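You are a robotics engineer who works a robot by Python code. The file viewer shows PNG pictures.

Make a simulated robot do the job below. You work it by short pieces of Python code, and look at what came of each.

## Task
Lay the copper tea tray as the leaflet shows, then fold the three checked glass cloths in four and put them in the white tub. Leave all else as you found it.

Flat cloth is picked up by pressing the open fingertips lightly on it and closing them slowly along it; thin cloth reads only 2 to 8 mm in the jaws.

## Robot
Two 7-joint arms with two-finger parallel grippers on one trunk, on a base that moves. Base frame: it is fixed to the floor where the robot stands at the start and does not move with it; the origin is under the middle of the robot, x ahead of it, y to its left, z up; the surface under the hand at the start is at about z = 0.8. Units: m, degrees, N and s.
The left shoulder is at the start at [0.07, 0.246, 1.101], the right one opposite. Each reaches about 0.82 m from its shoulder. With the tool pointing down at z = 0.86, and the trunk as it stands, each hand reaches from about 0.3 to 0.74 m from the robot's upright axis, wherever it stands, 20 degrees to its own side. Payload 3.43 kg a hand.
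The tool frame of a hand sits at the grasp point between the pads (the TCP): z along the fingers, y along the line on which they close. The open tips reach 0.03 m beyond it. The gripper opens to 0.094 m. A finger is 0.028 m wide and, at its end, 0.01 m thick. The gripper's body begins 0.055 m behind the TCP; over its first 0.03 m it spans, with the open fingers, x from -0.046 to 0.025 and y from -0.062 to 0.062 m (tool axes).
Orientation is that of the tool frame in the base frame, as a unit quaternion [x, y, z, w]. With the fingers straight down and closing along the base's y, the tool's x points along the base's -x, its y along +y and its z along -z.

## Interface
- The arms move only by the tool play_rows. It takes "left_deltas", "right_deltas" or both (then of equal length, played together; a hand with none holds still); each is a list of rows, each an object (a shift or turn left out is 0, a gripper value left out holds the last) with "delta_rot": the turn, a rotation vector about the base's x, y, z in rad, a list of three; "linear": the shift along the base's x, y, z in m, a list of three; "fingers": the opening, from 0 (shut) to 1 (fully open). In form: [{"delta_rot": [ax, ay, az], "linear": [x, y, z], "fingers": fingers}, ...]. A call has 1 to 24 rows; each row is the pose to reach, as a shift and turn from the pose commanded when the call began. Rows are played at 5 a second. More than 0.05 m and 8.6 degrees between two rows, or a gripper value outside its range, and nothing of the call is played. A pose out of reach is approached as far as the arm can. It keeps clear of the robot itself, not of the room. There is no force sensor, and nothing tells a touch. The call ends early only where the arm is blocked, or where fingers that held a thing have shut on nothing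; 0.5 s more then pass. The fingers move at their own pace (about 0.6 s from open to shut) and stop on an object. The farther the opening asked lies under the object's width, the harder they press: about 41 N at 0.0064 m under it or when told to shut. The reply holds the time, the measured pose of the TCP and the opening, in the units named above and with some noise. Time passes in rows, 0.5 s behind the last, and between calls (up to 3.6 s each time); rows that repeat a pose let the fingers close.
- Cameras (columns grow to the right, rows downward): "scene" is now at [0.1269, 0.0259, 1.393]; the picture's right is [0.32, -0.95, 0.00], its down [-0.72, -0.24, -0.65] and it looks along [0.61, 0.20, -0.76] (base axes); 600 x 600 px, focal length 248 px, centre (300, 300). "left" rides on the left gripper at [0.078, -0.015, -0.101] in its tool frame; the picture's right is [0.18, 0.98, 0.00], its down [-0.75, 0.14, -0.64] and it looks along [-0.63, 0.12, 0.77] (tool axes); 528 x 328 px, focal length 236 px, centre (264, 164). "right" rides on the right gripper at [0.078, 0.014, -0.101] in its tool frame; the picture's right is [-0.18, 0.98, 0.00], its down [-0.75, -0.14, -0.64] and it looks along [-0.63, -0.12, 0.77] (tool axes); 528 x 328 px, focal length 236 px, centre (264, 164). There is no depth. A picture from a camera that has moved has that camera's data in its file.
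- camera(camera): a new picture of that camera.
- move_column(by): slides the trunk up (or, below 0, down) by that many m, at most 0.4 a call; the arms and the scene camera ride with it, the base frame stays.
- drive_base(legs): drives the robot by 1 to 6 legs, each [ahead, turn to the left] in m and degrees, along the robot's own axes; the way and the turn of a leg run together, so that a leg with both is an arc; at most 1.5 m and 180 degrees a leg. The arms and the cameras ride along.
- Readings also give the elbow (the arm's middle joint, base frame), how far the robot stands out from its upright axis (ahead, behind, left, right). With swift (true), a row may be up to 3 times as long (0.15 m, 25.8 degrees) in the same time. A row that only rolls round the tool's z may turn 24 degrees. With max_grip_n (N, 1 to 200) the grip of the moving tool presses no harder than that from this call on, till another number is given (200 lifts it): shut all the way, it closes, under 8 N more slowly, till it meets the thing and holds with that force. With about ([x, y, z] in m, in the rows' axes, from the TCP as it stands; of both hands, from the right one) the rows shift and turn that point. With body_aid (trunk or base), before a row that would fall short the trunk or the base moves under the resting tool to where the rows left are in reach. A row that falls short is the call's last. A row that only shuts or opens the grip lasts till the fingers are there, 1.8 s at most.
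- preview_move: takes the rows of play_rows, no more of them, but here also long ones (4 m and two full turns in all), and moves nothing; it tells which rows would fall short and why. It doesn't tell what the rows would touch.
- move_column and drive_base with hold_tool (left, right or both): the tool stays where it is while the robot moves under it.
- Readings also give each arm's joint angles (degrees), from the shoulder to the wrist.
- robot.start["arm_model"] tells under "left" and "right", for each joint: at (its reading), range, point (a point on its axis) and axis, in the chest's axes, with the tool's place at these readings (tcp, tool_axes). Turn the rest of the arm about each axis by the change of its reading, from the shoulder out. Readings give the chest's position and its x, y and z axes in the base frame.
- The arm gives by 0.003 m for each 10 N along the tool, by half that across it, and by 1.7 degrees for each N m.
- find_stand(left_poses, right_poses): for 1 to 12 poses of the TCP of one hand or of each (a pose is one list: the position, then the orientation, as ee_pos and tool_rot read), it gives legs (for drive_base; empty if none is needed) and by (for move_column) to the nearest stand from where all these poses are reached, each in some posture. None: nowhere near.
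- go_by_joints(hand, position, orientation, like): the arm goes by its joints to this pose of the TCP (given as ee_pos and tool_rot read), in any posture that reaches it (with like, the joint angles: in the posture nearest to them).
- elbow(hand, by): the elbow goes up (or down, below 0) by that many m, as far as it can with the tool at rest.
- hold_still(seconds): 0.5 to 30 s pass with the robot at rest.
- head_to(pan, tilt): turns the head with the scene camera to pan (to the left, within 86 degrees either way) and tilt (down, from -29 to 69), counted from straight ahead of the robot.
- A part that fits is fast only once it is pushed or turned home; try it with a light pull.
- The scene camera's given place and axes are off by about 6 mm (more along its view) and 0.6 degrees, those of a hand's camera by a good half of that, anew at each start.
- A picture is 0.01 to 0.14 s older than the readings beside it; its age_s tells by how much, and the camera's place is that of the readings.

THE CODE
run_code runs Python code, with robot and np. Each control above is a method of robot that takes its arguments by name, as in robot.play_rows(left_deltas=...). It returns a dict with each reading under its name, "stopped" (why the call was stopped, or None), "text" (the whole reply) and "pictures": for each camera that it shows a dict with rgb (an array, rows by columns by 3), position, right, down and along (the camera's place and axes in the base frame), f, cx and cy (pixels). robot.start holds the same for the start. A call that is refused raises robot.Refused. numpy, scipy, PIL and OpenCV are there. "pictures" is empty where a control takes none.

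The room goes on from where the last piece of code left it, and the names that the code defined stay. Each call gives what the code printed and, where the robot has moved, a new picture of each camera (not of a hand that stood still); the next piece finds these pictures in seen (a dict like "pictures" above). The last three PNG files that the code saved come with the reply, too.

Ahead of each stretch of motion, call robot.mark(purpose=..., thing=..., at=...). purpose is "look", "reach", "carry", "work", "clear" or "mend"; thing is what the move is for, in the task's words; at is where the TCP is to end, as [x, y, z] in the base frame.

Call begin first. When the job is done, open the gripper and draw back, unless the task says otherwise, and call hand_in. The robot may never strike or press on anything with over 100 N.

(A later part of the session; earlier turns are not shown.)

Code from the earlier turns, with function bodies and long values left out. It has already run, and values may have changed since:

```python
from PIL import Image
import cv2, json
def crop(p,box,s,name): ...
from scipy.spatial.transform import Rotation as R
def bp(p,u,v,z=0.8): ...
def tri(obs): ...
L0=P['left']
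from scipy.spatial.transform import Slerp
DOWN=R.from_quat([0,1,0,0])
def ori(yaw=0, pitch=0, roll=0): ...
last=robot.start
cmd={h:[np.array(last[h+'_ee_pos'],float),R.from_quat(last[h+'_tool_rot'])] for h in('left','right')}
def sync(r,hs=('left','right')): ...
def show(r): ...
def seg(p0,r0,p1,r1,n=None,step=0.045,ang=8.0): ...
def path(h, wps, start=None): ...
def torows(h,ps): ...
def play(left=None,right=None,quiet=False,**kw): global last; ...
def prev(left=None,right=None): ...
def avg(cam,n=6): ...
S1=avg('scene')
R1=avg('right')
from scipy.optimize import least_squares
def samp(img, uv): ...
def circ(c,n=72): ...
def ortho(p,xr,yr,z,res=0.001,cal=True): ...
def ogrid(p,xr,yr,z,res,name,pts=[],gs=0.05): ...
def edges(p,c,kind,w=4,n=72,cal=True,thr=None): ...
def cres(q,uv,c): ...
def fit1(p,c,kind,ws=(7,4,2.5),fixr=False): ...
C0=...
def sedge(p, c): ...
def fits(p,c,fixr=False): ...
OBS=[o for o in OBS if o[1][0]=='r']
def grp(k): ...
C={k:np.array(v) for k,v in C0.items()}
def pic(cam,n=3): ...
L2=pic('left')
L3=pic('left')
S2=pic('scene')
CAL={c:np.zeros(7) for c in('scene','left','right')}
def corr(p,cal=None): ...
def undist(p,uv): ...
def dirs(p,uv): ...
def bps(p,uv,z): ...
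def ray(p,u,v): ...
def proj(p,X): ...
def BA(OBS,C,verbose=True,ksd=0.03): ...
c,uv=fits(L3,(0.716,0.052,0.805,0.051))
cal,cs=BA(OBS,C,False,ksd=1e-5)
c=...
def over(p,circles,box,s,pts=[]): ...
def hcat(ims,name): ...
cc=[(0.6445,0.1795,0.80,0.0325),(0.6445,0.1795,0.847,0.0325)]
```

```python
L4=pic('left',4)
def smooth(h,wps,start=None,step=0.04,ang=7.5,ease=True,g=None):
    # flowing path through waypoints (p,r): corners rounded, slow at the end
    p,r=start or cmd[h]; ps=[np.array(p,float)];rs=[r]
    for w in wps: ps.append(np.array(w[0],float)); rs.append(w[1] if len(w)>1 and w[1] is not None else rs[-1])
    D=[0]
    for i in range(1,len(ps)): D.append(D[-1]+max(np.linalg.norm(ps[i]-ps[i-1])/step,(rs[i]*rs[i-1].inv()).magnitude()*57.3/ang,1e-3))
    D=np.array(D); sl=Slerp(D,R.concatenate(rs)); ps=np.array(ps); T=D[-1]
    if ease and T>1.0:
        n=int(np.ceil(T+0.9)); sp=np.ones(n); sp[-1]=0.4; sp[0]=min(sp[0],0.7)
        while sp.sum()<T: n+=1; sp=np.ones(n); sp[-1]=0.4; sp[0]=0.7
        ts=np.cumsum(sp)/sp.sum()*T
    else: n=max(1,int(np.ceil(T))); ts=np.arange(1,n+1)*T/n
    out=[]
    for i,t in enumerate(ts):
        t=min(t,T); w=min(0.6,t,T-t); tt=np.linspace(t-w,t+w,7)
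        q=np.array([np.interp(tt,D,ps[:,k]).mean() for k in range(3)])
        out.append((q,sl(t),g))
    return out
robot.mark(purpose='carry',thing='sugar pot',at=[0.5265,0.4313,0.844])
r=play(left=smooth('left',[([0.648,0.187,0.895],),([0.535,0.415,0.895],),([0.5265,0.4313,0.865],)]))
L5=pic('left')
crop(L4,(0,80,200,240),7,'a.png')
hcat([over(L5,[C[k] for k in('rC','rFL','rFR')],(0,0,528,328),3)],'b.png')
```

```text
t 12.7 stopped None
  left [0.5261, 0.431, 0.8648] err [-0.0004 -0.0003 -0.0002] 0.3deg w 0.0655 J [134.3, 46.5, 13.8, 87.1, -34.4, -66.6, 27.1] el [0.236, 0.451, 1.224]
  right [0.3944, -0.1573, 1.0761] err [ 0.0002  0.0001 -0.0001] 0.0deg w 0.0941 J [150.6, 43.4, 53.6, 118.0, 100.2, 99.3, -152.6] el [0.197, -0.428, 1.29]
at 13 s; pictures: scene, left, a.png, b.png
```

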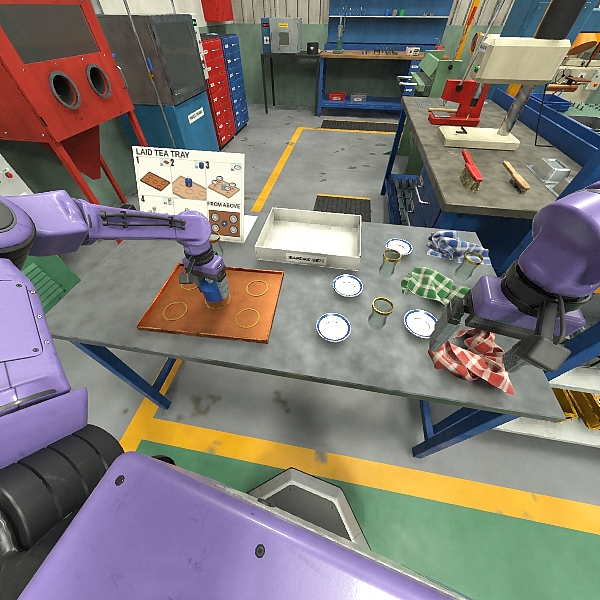

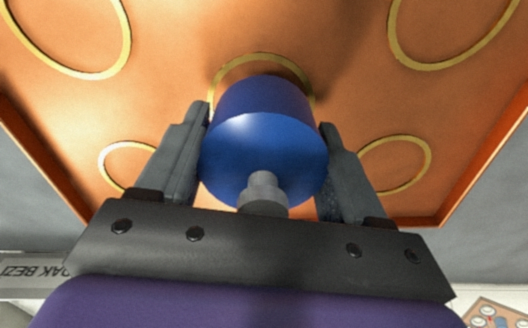

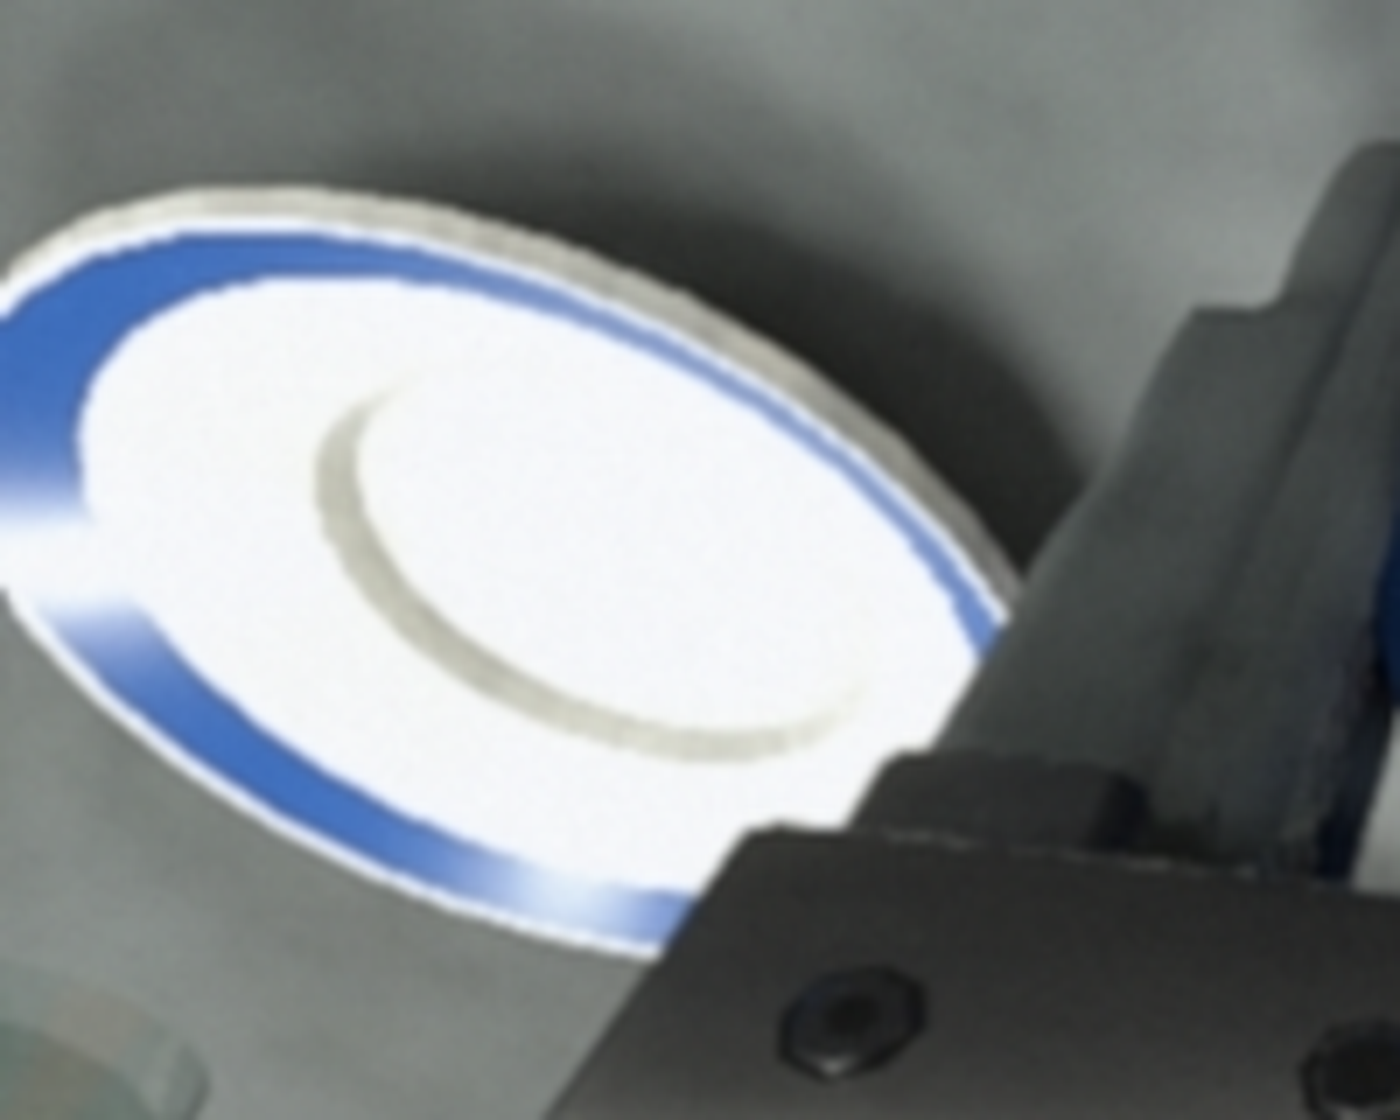

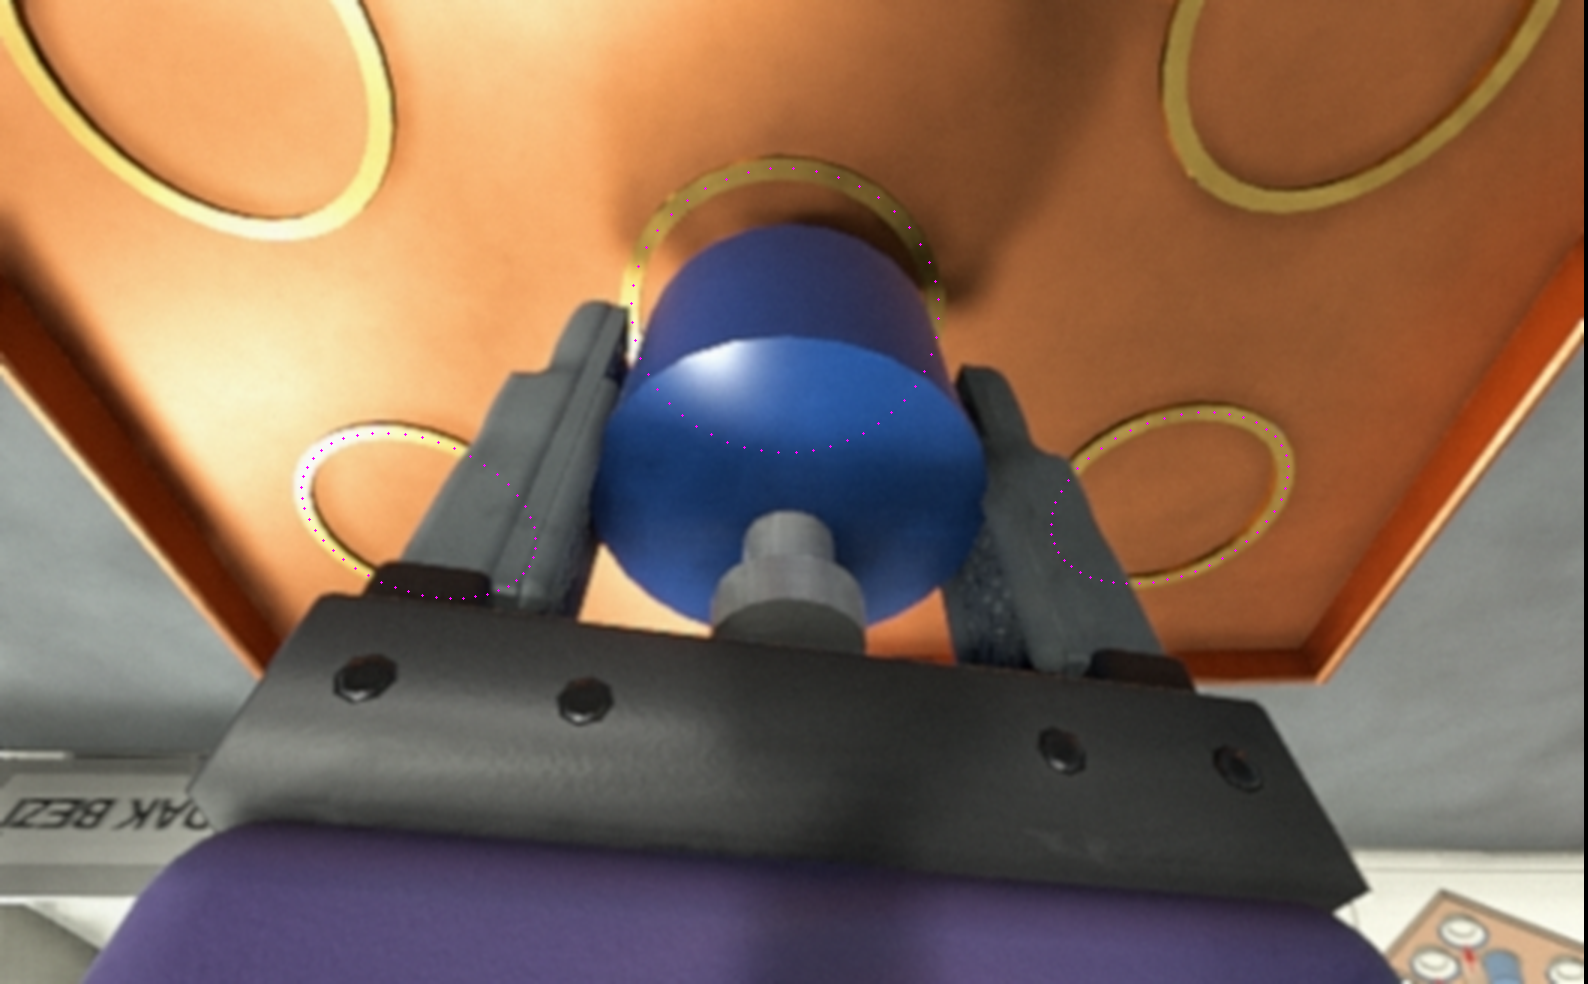

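```python
for k in('rNL','rNR','rFL','rFR','rC'):
    uv=edges(L5,C[k],'ring',w=8); e=cres(corr(L5),uv,C[k]); uv=uv[abs(e)<2.5]; OBS.append((L5,k,uv)); print(k,len(uv),np.median(e))
q=corr(L4)
for z in(0.796,0.798,0.80,0.802,0.804):
    X=bps(q,[(263,75),(240,81),(290,82.5)],z); print(z,np.linalg.norm(X[:,:2]-[0.6516,0.1798],axis=1))
for z in(0.843,0.845,0.847,0.849):
    X=bps(q,[(263,112.3),(198,160),(328.5,163),(230,121)],z); print(z,np.linalg.norm(X[:,:2]-[0.6516,0.1798],axis=1))
# saucer profile: circles about the same axis, from L4 and L3
def cf(a): return np.array(a)/7+[0,80]
feat=dict(blue_out=cf([(250,231),(100,255),(420,250),(600,312),(800,425),(950,565),(150,715),(300,825),(450,893),(600,935),(30,300)]),
 blue_in=cf([(320,275),(200,290),(110,355),(78,440),(500,297),(700,378),(880,510),(200,670),(350,778),(500,845),(650,888)]),
 well_top=cf([(315,480),(340,418),(345,570),(450,680),(560,735),(700,762),(800,748)]),
 well_bot=cf([(357,470),(372,420),(385,550),(470,645),(580,705),(700,730),(800,720)]),
 low_edge=cf([(260,185),(100,212),(450,207),(600,252),(750,325),(900,440),(1000,545)]),
 top_edge=cf([(250,214),(100,237),(450,242),(600,296),(750,374),(900,492),(100,697),(250,812),(450,908),(600,950)]))
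def f(x):
    return np.concatenate([cres(q,v,np.array([x[0],x[1],x[2+2*i],x[3+2*i]])) for i,v in enumerate(feat.values())]+[(x[:2]-C['s2'][:2])/0.001])
x0=np.r_[C['s2'][:2],0.817,0.046,0.815,0.04,0.808,0.025,0.805,0.025,0.815,0.048,0.818,0.048]
s=least_squares(f,x0,x_scale=1e-3); print(s.x[:2],s.cost)
for i,k in enumerate(feat): print(k,s.x[2+2*i:4+2*i])
```

```text
rNL 37 0.06590901948719553
rNR 40 -0.1487437497870454
rFL 50 0.31895773629543334
rFR 44 0.0523536333867053
rC 34 0.26332982628643237
0.796 [0.0299 0.0293 0.0307]
0.798 [0.0306 0.0299 0.0312]
0.8 [0.0312 0.0305 0.0317]
0.802 [0.0319 0.0311 0.0323]
0.804 [0.0326 0.0317 0.0328]
0.843 [0.0297 0.0328 0.0353 0.0289]
0.845 [0.0307 0.0322 0.0346 0.0298]
0.847 [0.0317 0.0318 0.034  0.0306]
0.849 [0.0328 0.0314 0.0336 0.0315]
[0.7031 0.0616] 2.6385138697094153
blue_out [0.8183 0.0452]
blue_in [0.8148 0.0397]
well_top [0.8082 0.0254]
well_bot [0.8046 0.0239]
low_edge [0.8149 0.0479]
top_edge [0.8188 0.047 ]
at 13 s; pictures: none, as the robot has not moved
```

```python
robot.mark(purpose='carry',thing='sugar pot',at=[0.5265,0.4313,0.8425])
r=play(left=path('left',[dict(p=[0.5267,0.4315,0.85],n=1),dict(p=[0.5267,0.4315,0.8445],n=1),dict(p=[0.5267,0.4315,0.8422],n=1)]))
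L6=pic('left')
robot.mark(purpose='clear',thing='sugar pot',at=[0.5265,0.4313,0.93])
r=play(left=path('left',[dict(g=0.92,n=1)]))
L7=pic('left')
# finger profile in tool frame
def toolcam(p,r,h):
    q=corr(p); Rt=R.from_quat(r[h+'_tool_rot']); o=dict(q)
    o['position']=Rt.inv().apply(q['position']-np.array(r[h+'_ee_pos']))
    for k in('right','down','along'): o[k]=Rt.inv().apply(q[k])
    return o
TL=toolcam(L7,r,'left'); print(TL['position'])
ys=np.arange(-0.09,0.09,0.0002); zs=np.arange(-0.07,0.04,0.0002)
X=np.stack(np.broadcast_arrays(0.014,ys[None,:],zs[:,None]),-1); uv=proj(TL,X).astype(np.float32)-0.5
im=cv2.remap(L3['rgb'],uv[...,0],uv[...,1],cv2.INTER_CUBIC).copy()
for z in np.arange(-0.07,0.04,0.01): v=int((z+0.07)/0.0002); cv2.line(im,(0,v),(900,v),(255,255,0),1); cv2.putText(im,'%.2f'%z,(400,v),0,0.4,(255,255,0))
for y in np.arange(-0.09,0.09,0.01): u=int((y+0.09)/0.0002); cv2.line(im,(u,0),(u,550),(255,255,0),1); cv2.putText(im,'%.2f'%y,(u,12),0,0.4,(255,255,0))
Image.fromarray(im).resize((1800,1100)).save('a.png')
print('FL top',tri([(corr(L2),833/2,226/2),(corr(L5),1322/3,682/3),(corr(L0),457,157.5)]))
print('FR top',tri([(corr(L2),300/2,233/2),(corr(L4),374.5,202),(corr(L0),1202/5,813/5)]))
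hcat([over(L7,[C[k] for k in('rC','rFL','rFR')],(0,0,528,328),3)],'b.png')
```

```text
t 13.7 stopped None
  left [0.5268, 0.4313, 0.8433] err [ 0.0001 -0.0002  0.0011] 0.2deg w 0.0655 J [130.9, 46.0, 14.2, 86.1, -35.4, -63.5, 25.9] el [0.245, 0.45, 1.215]
  right [0.3942, -0.1573, 1.0762] err [0.     0.0001 0.    ] 0.0deg w 0.0941 J [150.6, 43.4, 53.6, 118.0, 100.2, 99.3, -152.6] el [0.197, -0.428, 1.29]
t 14.2 stopped None
  left [0.5271, 0.4314, 0.842] err [ 0.0004 -0.0001 -0.0002] 0.1deg w 0.0865 J [130.7, 46.0, 14.2, 86.1, -35.4, -63.3, 25.8] el [0.245, 0.45, 1.214]
  right [0.3945, -0.1572, 1.076] err [ 0.0003  0.0002 -0.0002] 0.0deg w 0.0941 J [150.6, 43.4, 53.6, 118.0, 100.2, 99.3, -152.6] el [0.197, -0.428, 1.29]
[ 0.0777 -0.0131 -0.0993]
FL top (array([0.6183, 0.6375, 0.8172]), [0.00044790545599684376, 0.00039781255411512785, 5.057783459071412e-05])
FR top (array([0.6977, 0.2788, 0.814 ]), [0.00037843180437523155, 0.00013884605346768786, 0.0005102774614993167])
at 14 s; pictures: scene, left, a.png, b.png
```

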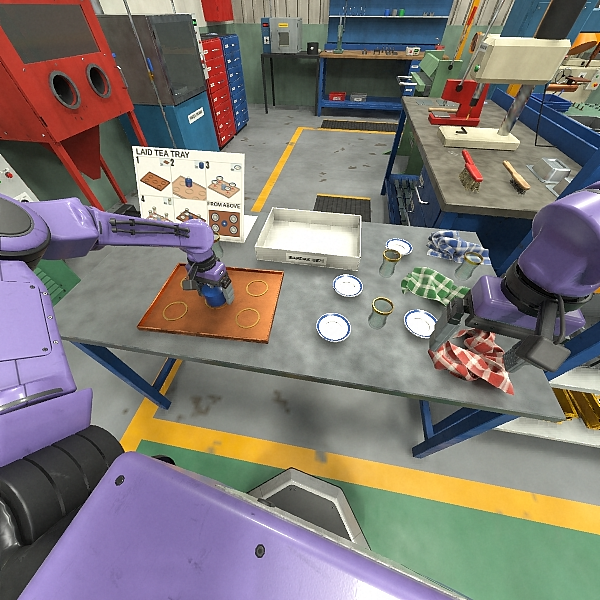

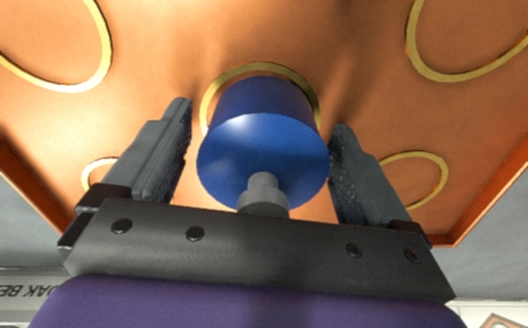

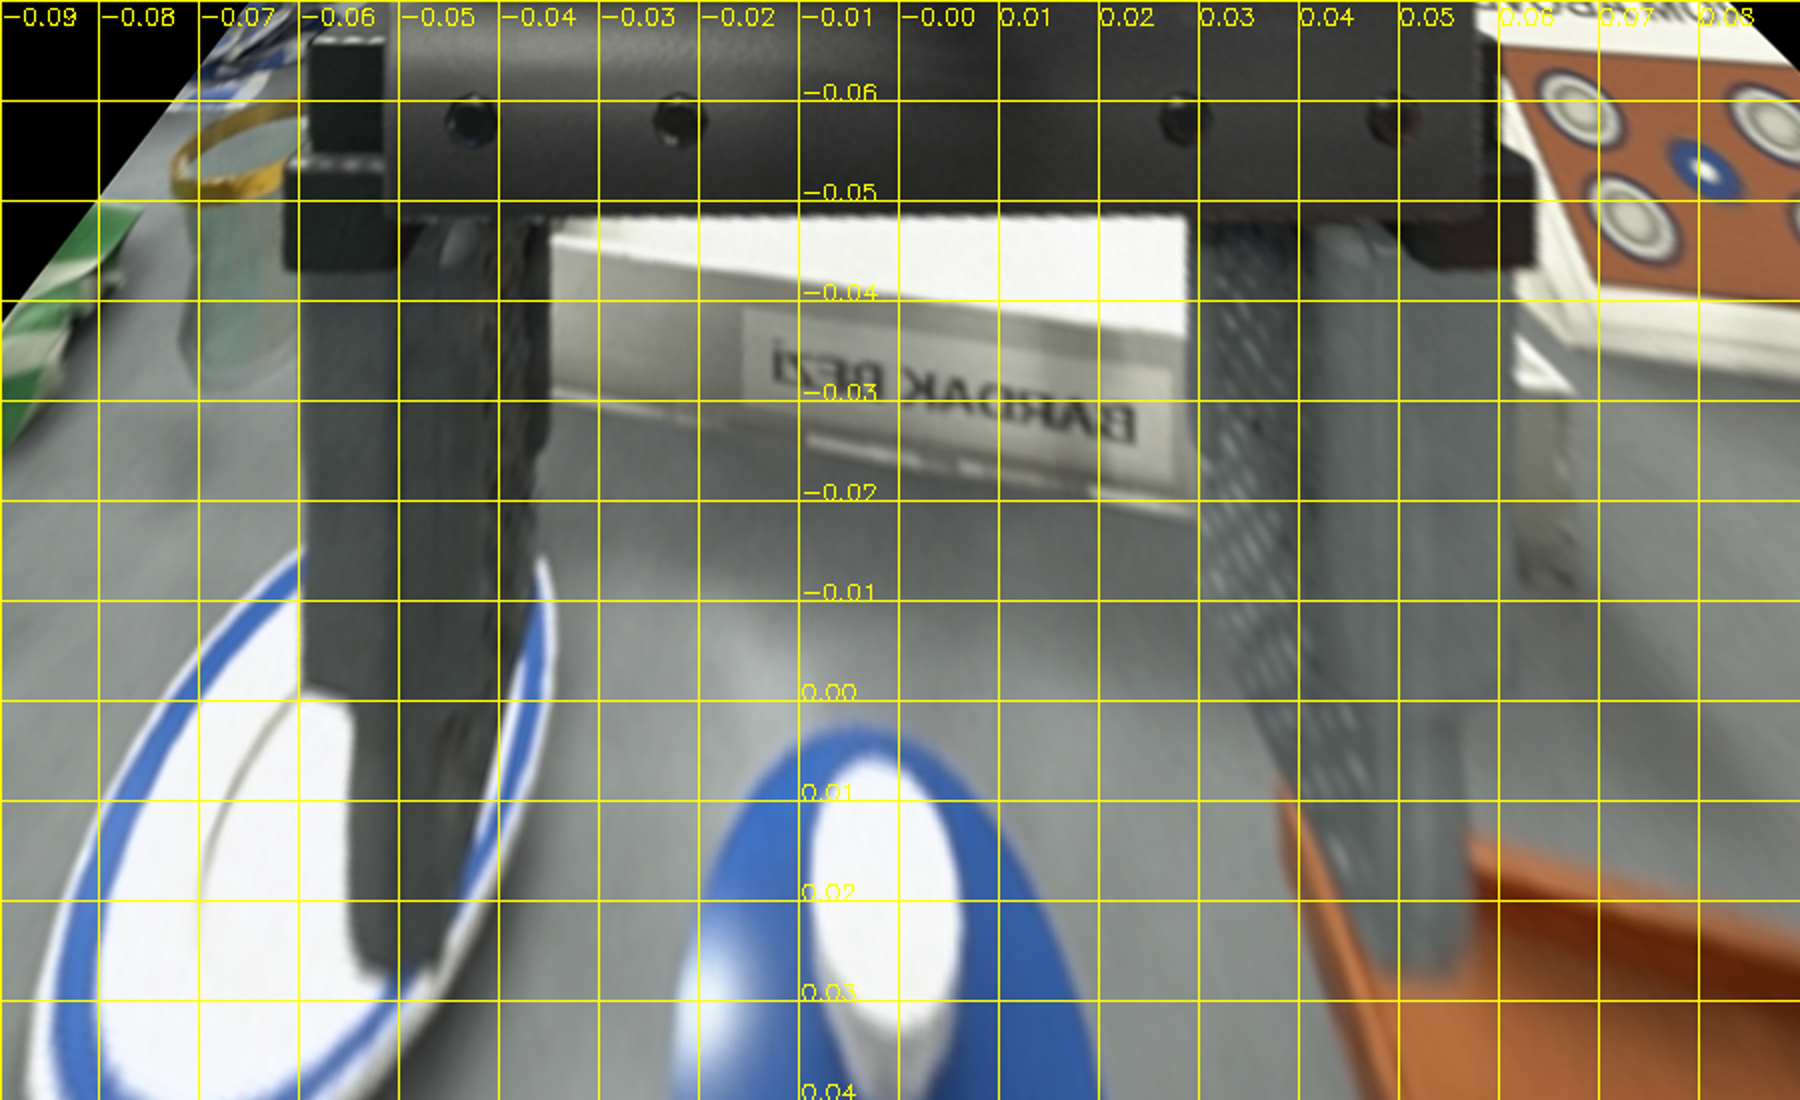

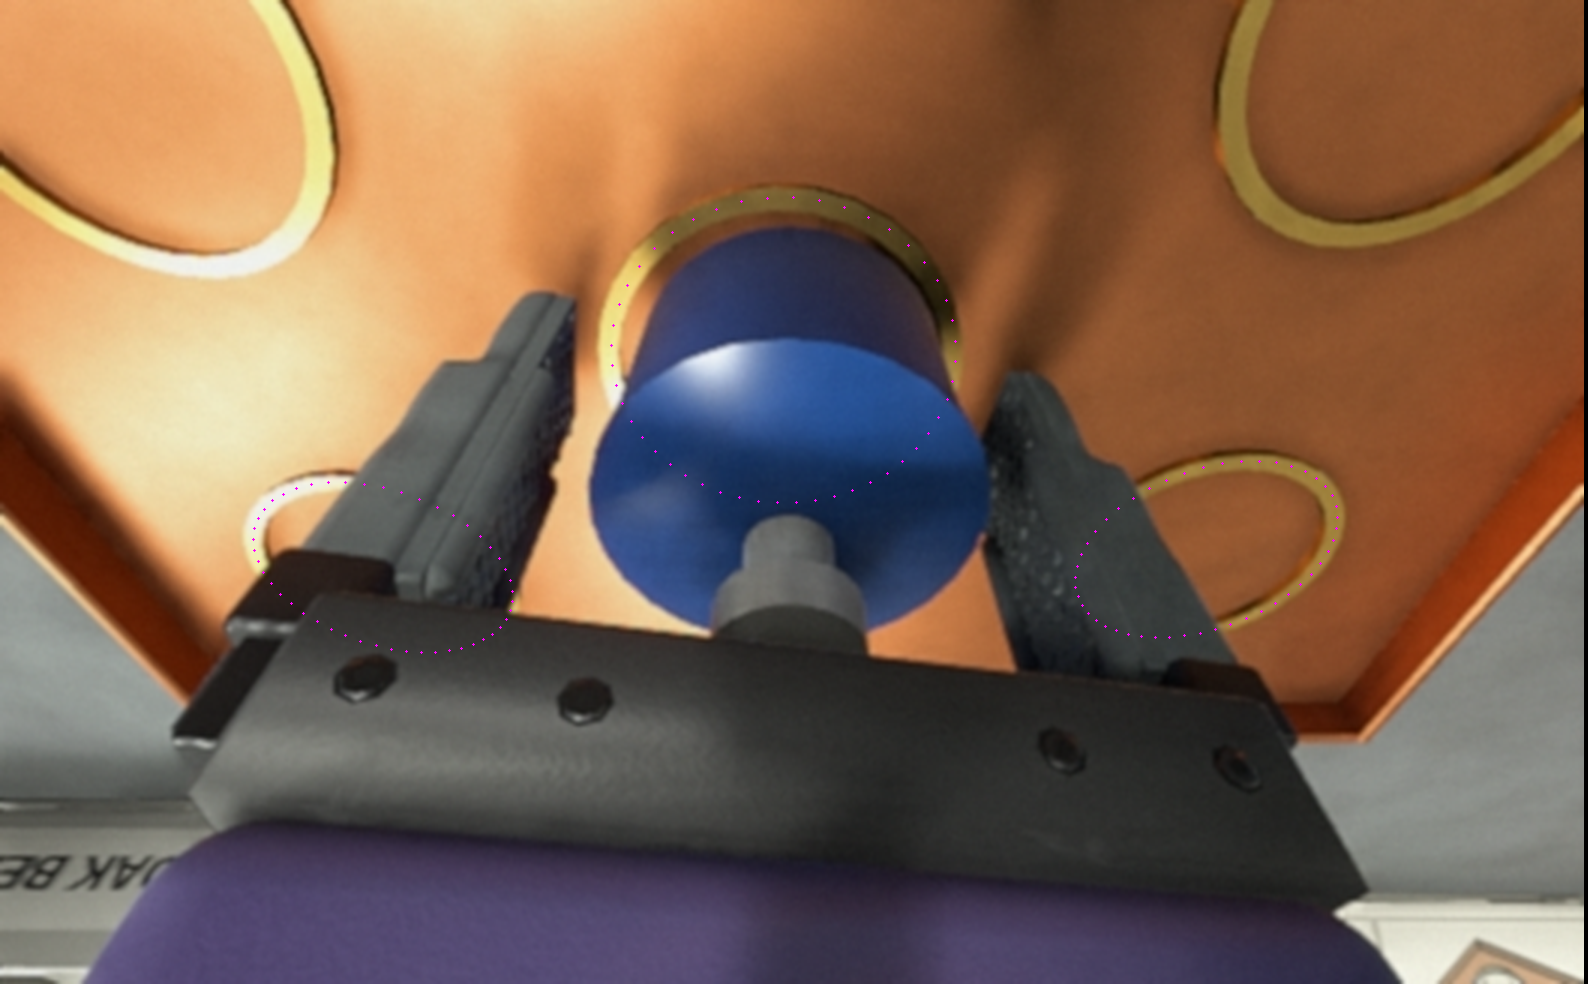

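```python
ZT=0.802; ZTR=0.806
def rimori(psi,th,side): return R.from_euler('z',psi,degrees=True)*R.from_euler('y',-th,degrees=True)*R.from_euler('z',90*side,degrees=True)*DOWN
def rimpose(c,psi,u,h,z0,th=52,side=1):
    o=rimori(psi,th,side); a=np.radians(psi)
    T=np.array([c[0]-u*np.cos(a),c[1]-u*np.sin(a),z0+h]); return T-0.03*o.apply([0,0,1]),o
def G(w): return w/0.0941
for side in(1,-1):
  for psi in(-20,):
    pg=rimpose(C['s1'],psi,0.062,0.030,ZT,side=side); hi=rimpose(C['s1'],psi,0.075,0.10,ZT,side=side)
    pl=smooth('left',[([0.527,0.431,0.935],),hi,pg,rimpose(C['s1'],psi,0.0375,0.012,ZT,side=side),hi,rimpose(C['rFL'],10,0.0375,0.1,ZTR,side=side),rimpose(C['rFL'],10,0.0375,0.012,ZTR,side=side)])
    print(side,psi,len(pl)); r=prev(left=pl)
print(r.keys())
```

```text
1 -20 33
left hand would fall short: row 15, 16, 17 (row 15: joint 4 at its end (1 is at the shoulder); short by 0.012 m and 1.0 degrees; another posture of the arm reaches the last pose; with body_aid the robot looks for a place from which the rows are in reach)
-1 -20 38
left hand would fall short: row 16, 17, 18 (row 16: joint 4 at its end (1 is at the shoulder); short by 0.022 m and 2.0 degrees; another posture of the arm reaches the last pose; with body_aid the robot looks for a place from which the rows are in reach)
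dict_keys(['stopped', 'text', 'left hand would fall short', 'pictures'])
at 14 s; pictures: scene
```

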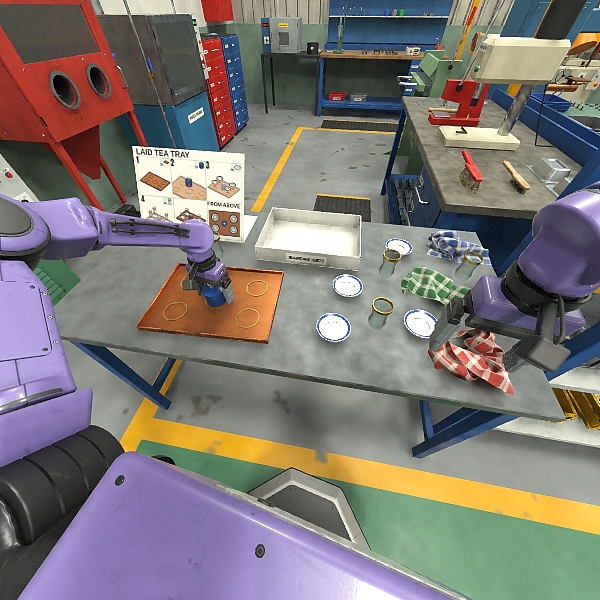

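```python
AM=robot.start['arm_model']
def fk(h,J):
    m=AM[h]; Rr=np.eye(3); t=np.zeros(3); pts=[]
    for i in range(7):
        a=np.array(m['axis'][i]); a=a/np.linalg.norm(a); p=np.array(m['point'][i]); pts.append(Rr@p+t)
        Q=R.from_rotvec(a*np.radians(J[i]-m['at'][i])).as_matrix()
        t=Rr@(p-Q@p)+t; Rr=Rr@Q
    return Rr@np.array(m['tcp'])+t, Rr@np.array(m['tool_axes']).T, pts
for j4 in(2,20,40,100,130,144):
    J=list(AM['left']['at']);J[3]=j4; p,_,pts=fk('left',J); print(j4,np.linalg.norm(pts[5]-pts[1]))
def wd(h,pose,r=None):
    r=r or last; ch=np.array(r['chest position']); A=np.array(r['chest axes']).T
    sh=ch+A@np.array(AM[h]['point'][1]); return np.linalg.norm(pose[0]-0.19*pose[1].apply([0,0,1])-sh)
for k,psi in(('s1',-20),('s2',-17),('rFL',10),('rNL',10),('rNL',30),('rNR',10),('rFR',10)):
    print(k,psi,[round(wd('left',rimpose(C[k],psi,0.0375,h,ZT)),3) for h in(0.012,0.06,0.1)])
side=1;psi=-20
hi=rimpose(C['s1'],psi,0.07,0.07,ZT,side=side)
pl=smooth('left',[([0.527,0.431,0.935],),hi,rimpose(C['s1'],psi,0.0375,0.012,ZT,side=side),rimpose(C['s1'],psi,0.0375,0.06,ZT,side=side),rimpose((0.64,0.25),-5,0.0375,0.11,ZT),rimpose((0.62,0.45),10,0.0375,0.11,ZT),rimpose(C['rFL'],10,0.0375,0.09,ZTR,side=side),rimpose(C['rFL'],10,0.0375,0.012,ZTR,side=side)])
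r=prev(left=pl)
```

```text
2 0.6250610779473121
20 0.6249781086829924
40 0.606943427991367
100 0.44789123484026633
130 0.3200626902600766
144 0.25284589756382164
s1 -20 [np.float64(0.324), np.float64(0.305), np.float64(0.294)]
s2 -17 [np.float64(0.473), np.float64(0.46), np.float64(0.453)]
rFL 10 [np.float64(0.42), np.float64(0.405), np.float64(0.396)]
rNL 10 [np.float64(0.332), np.float64(0.313), np.float64(0.302)]
rNL 30 [np.float64(0.301), np.float64(0.28), np.float64(0.267)]
rNR 10 [np.float64(0.263), np.float64(0.239), np.float64(0.224)]
rFR 10 [np.float64(0.368), np.float64(0.35), np.float64(0.341)]
every row is in reach
at 14 s; pictures: scene
```

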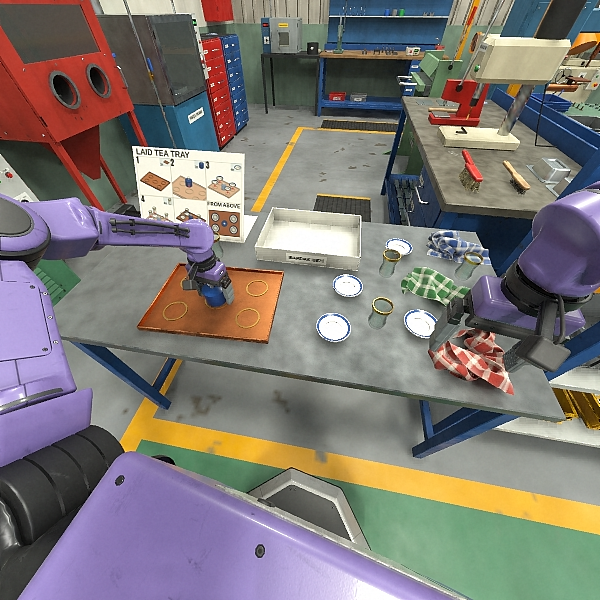

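```python
def setg(pl,i,g): 
    return [(q,o,(g if k>=i else gg)) for k,(q,o,gg) in enumerate(pl)]
pg=rimpose(C['s1'],-20,0.064,0.024,ZT)
robot.mark(purpose='reach',thing='saucer',at=list(rimpose(C['s1'],-20,0.0375,0.012,ZT)[0]))
pl=smooth('left',[([0.527,0.431,0.94],),rimpose(C['s1'],-20,0.075,0.075,ZT),pg])
pl=setg(pl,5,G(0.013))
r=play(left=pl)
L8=pic('left')
hcat([over(L8,[(*C['s1'][:2],0.8188,0.047),(*C['s1'][:2],0.8149,0.0479),(*C['s1'][:2],0.8082,0.0254)],(0,0,528,328),3)],'a.png')
```

```text
t 18.3 stopped None
  left [0.4512, 0.0954, 0.8444] err [-0.0001 -0.0003 -0.0001] 0.1deg w 0.0417 J [138.3, -9.9, 17.9, 135.3, -12.1, 58.4, 68.3] el [0.28, 0.187, 1.293]
  right [0.3942, -0.1575, 1.0761] err [ 0.     -0.0001 -0.0001] 0.0deg w 0.0941 J [150.7, 43.4, 53.6, 117.9, 100.2, 99.4, -152.7] el [0.196, -0.428, 1.29]
at 19 s; pictures: scene, left, a.png
```

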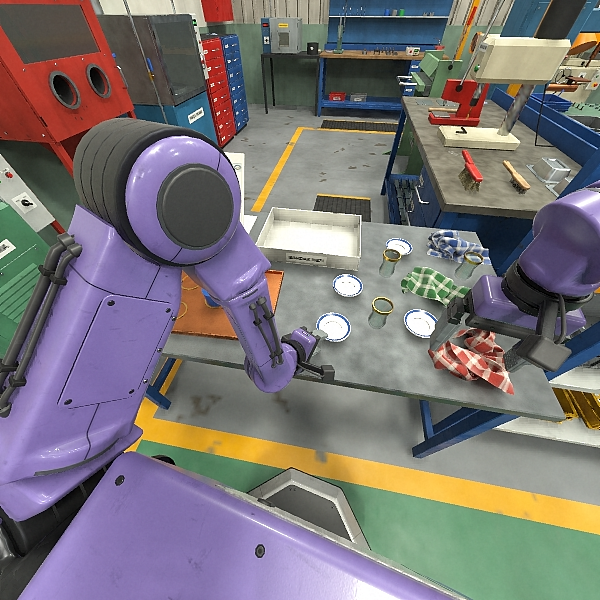

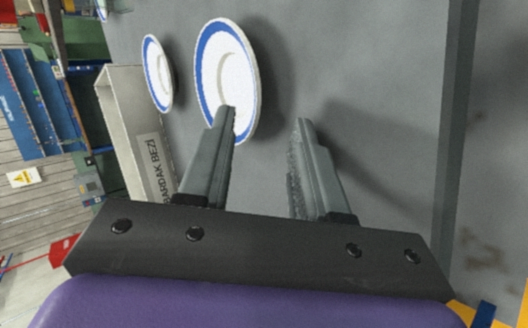

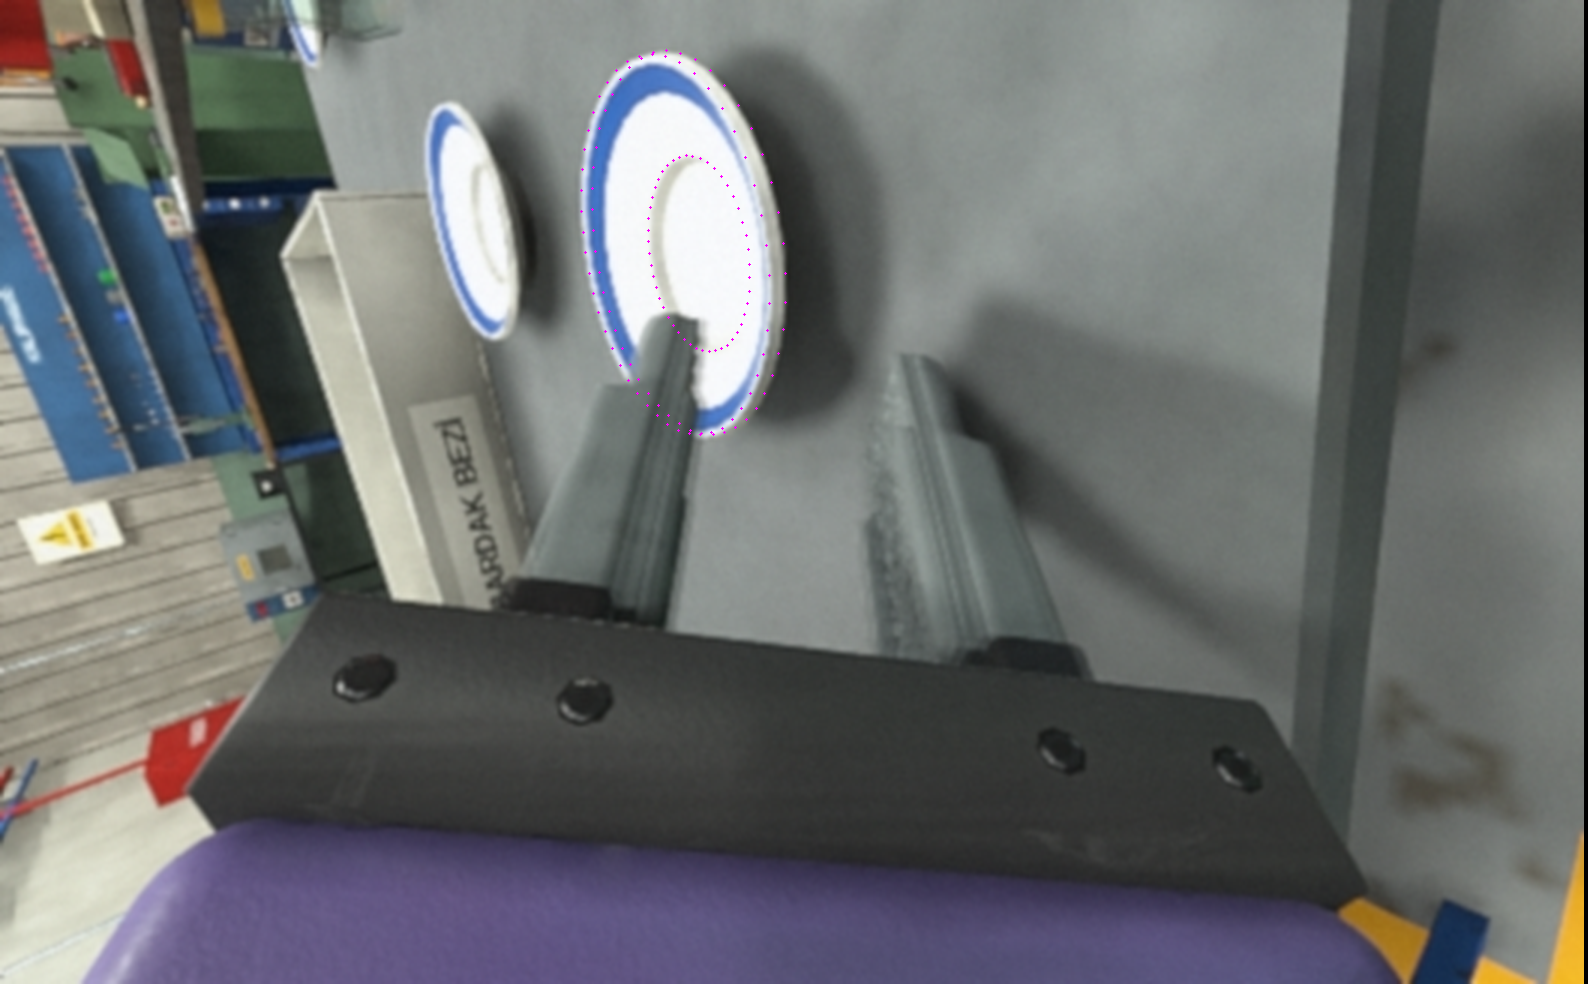

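```python
def wp(pose,**k): return dict(p=pose[0],r=pose[1],**k)
r=play(left=path('left',[wp(rimpose(C['s1'],-20,0.060,0.021,ZT),g=G(0.013),n=2),wp(rimpose(C['s1'],-20,0.055,0.0185,ZT),n=1)]),max_grip_n=200)
if r['left_gripper_width']<0.016:
    r=play(left=path('left',[wp(rimpose(C['s1'],-20,0.048,0.015,ZT),n=1),wp(rimpose(C['s1'],-20,0.042,0.0128,ZT),n=1),wp(rimpose(C['s1'],-20,0.038,0.0118,ZT),n=1)]))
L9=pic('left')
def sauc(c,z0=ZT): return [(*c[:2],z0+0.0168,0.047),(*c[:2],z0+0.0129,0.0479),(*c[:2],z0+0.0062,0.0254)]
hcat([over(L9,sauc(C['s1']),(170,10,370,200),6)],'a.png')
```

```text
t 20.9 stopped None
  left [0.4591, 0.0924, 0.8386] err [-0.0006 -0.0002 -0.0004] 0.1deg w 0.0126 J [136.7, -10.2, 17.7, 133.2, -11.8, 57.6, 68.2] el [0.285, 0.186, 1.287]
  right [0.3944, -0.1575, 1.0761] err [ 0.0002 -0.0001 -0.0001] 0.0deg w 0.0941 J [150.7, 43.4, 53.6, 117.9, 100.2, 99.5, -152.7] el [0.197, -0.428, 1.29]
t 22.1 stopped None
  left [0.4755, 0.0865, 0.8322] err [-0.0002 -0.0003 -0.0001] 0.1deg w 0.0126 J [133.5, -7.4, 18.2, 129.2, -10.4, 55.7, 64.4] el [0.297, 0.2, 1.277]
  right [0.3943, -0.1576, 1.0761] err [ 0.0001 -0.0002 -0.0001] 0.0deg w 0.0941 J [150.6, 43.4, 53.6, 118.0, 100.2, 99.4, -152.7] el [0.197, -0.428, 1.29]
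at 22 s; pictures: scene, left, a.png
```

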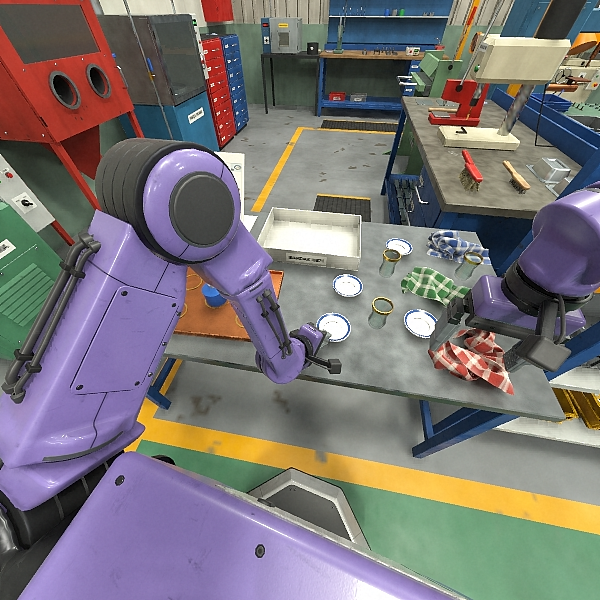

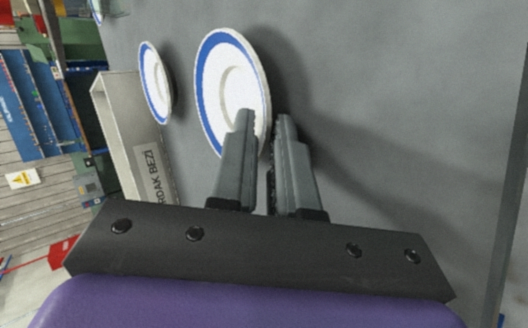

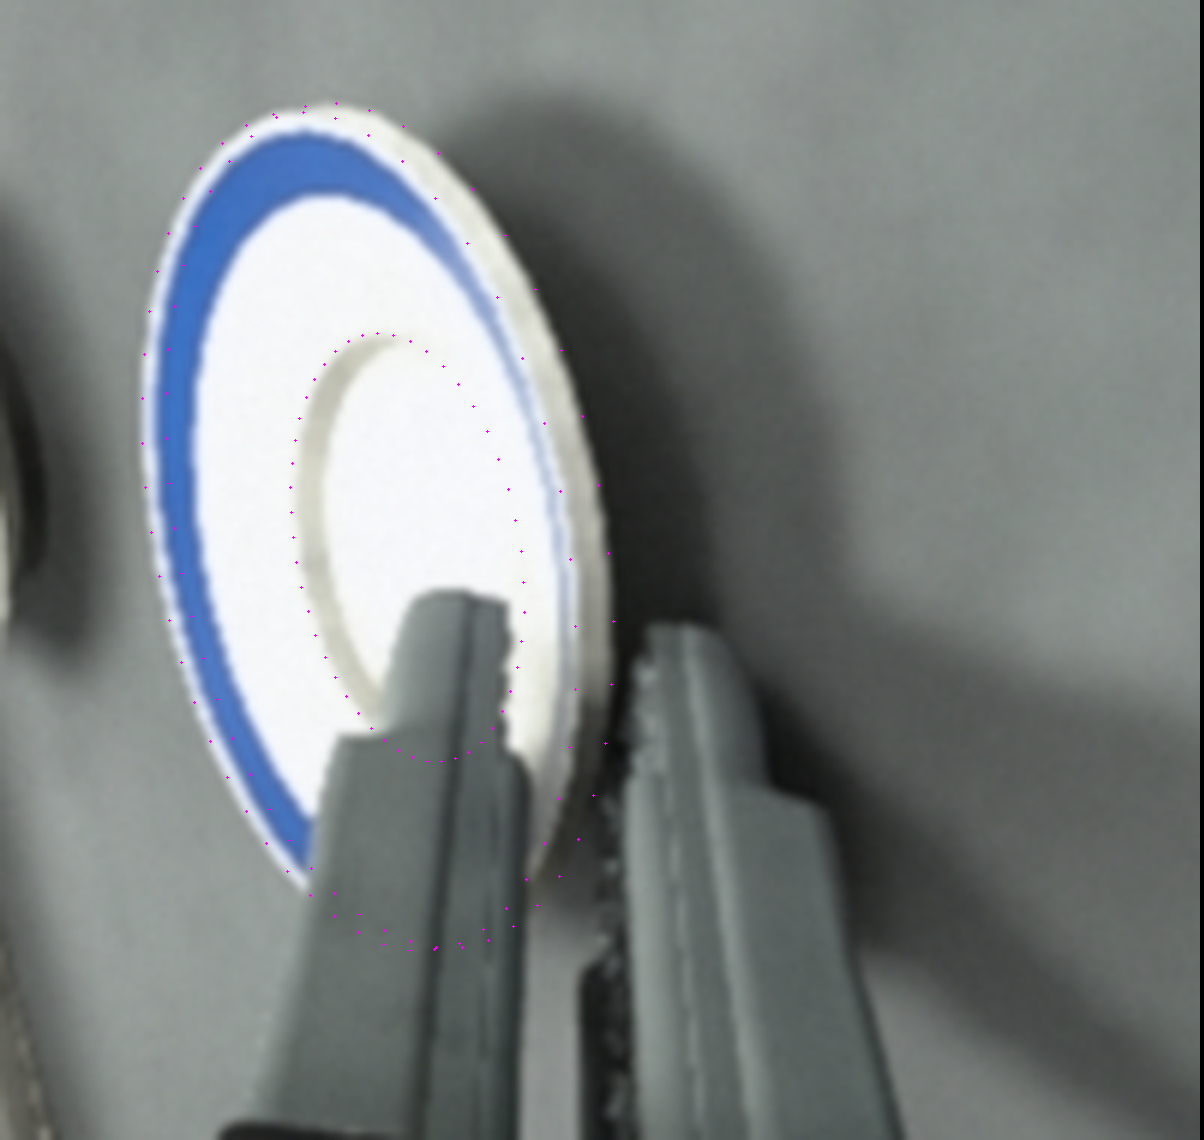

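```python
r=play(left=path('left',[wp(rimpose(C['s1'],-20,0.036,0.0116,ZT),n=1)]),quiet=True)
r=play(left=path('left',[dict(g=0,n=1)]),max_grip_n=30)
L10=pic('left')
robot.mark(purpose='carry',thing='saucer',at=list(rimpose(C['rFL'],10,0.036,0.012,ZTR)[0]))
r=play(left=path('left',[wp(rimpose(C['s1'],-20,0.036,0.018,ZT),n=1),wp(rimpose(C['s1'],-20,0.036,0.03,ZT),n=1),wp(rimpose(C['s1'],-20,0.034,0.048,ZT),n=1)]))
L11=pic('left')
hcat([over(L10,sauc(C['s1']),(170,10,370,200),4),over(L11,sauc(C['s1']+np.array([0.002*0.94,-0.002*0.34,0,0]),ZT+0.0364),(170,10,370,200),4)],'a.png')
```

```text
t 23.3 stopped None
  left [0.4778, 0.0856, 0.8342] err [ 0.0002 -0.0005  0.0021] 0.8deg w 0.005 J [133.3, -7.5, 18.2, 128.9, -10.7, 56.5, 64.3] el [0.297, 0.199, 1.277]
  right [0.3937, -0.1575, 1.0763] err [-0.0005 -0.0001  0.0001] 0.0deg w 0.0941 J [150.6, 43.4, 53.6, 118.0, 100.2, 99.4, -152.6] el [0.197, -0.428, 1.29]
t 24.5 stopped None
  left [0.479, 0.0853, 0.8684] err [-0.0005 -0.0001 -0.0001] 0.1deg w 0.0045 J [140.8, -4.9, 20.1, 131.8, -6.5, 49.9, 64.2] el [0.273, 0.211, 1.306]
  right [0.3943, -0.1574, 1.0761] err [ 0.0001  0.     -0.0001] 0.0deg w 0.0941 J [150.6, 43.4, 53.6, 117.9, 100.2, 99.4, -152.7] el [0.197, -0.428, 1.29]
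at 24 s; pictures: scene, left, a.png
```

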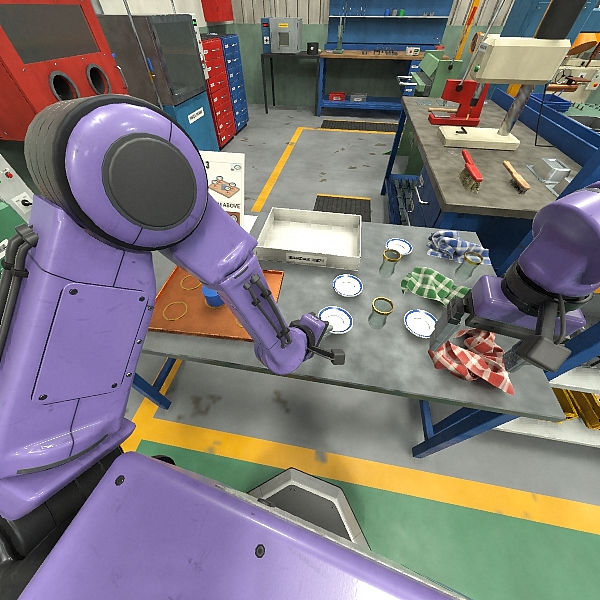

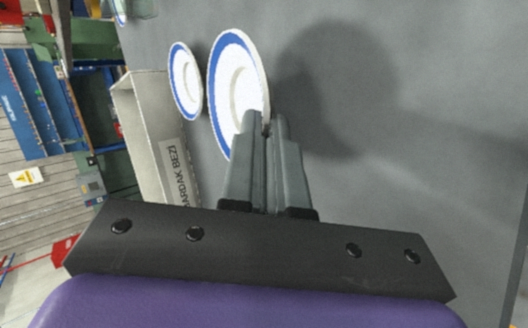

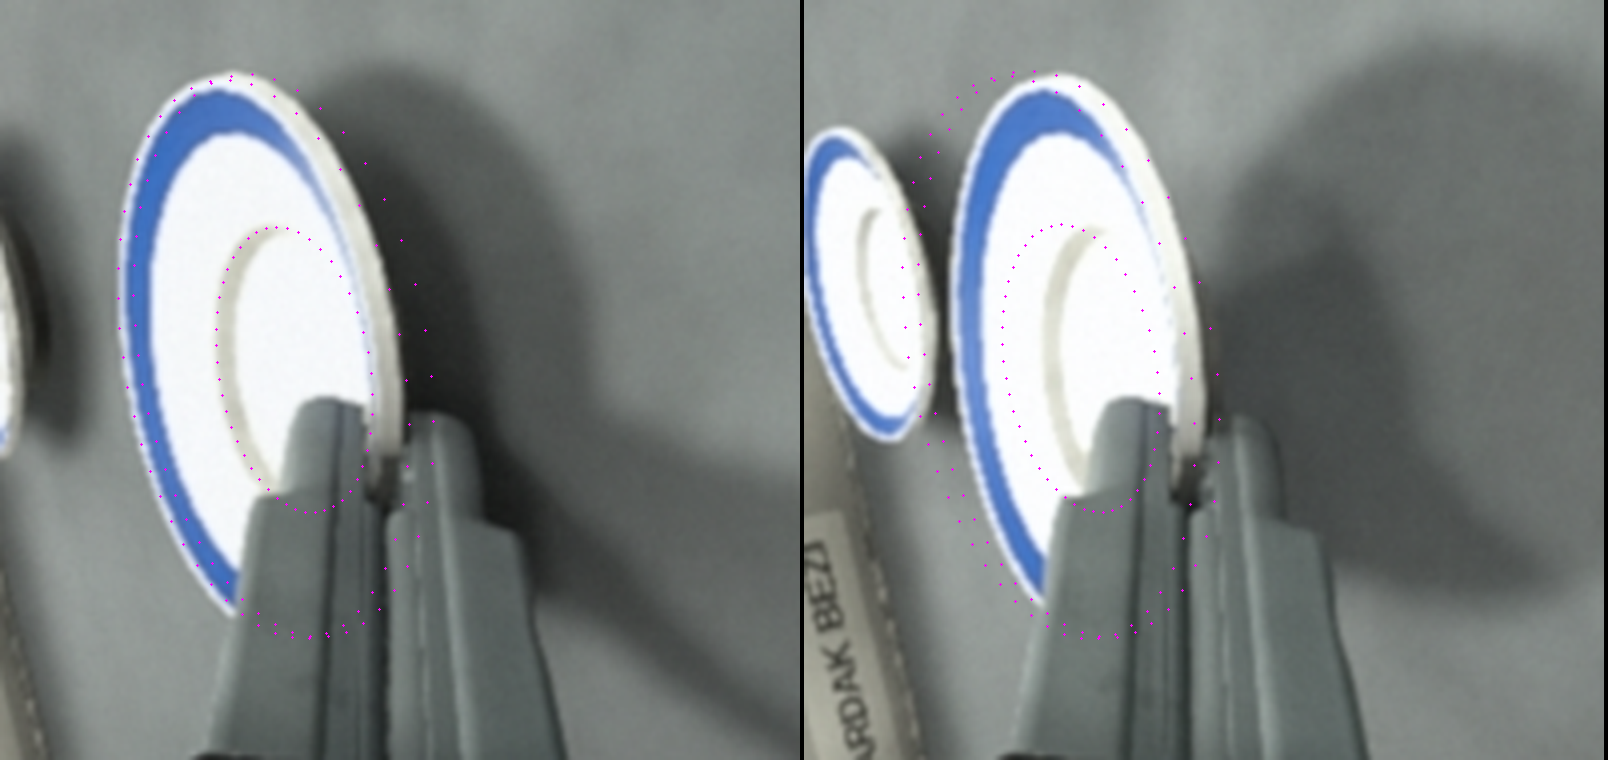

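```python
pl=smooth('left',[rimpose((0.58,0.10),-16,0.036,0.10,ZT),rimpose((0.63,0.25),-5,0.036,0.115,ZT),rimpose((0.61,0.45),7,0.036,0.115,ZT),rimpose(C['rFL'],10,0.036,0.10,ZTR),rimpose(C['rFL'],10,0.036,0.04,ZTR)])
r=play(left=pl)
L12=pic('left')
hcat([over(L12,[C[k] for k in('rC','rFL','rFR')],(0,0,528,328),3)],'a.png')
```

```text
t 28.3 stopped None
  left [0.5035, 0.5415, 0.8649] err [0.0001 0.0002 0.0004] 0.2deg w 0.0042 J [162.3, 55.2, -29.6, 109.4, -34.7, 18.7, 62.3] el [0.141, 0.492, 1.239]
  right [0.3942, -0.1572, 1.0763] err [0.     0.0002 0.0001] 0.0deg w 0.0941 J [150.6, 43.4, 53.6, 118.0, 100.2, 99.4, -152.6] el [0.197, -0.428, 1.29]
at 28 s; pictures: scene, left, a.png
```

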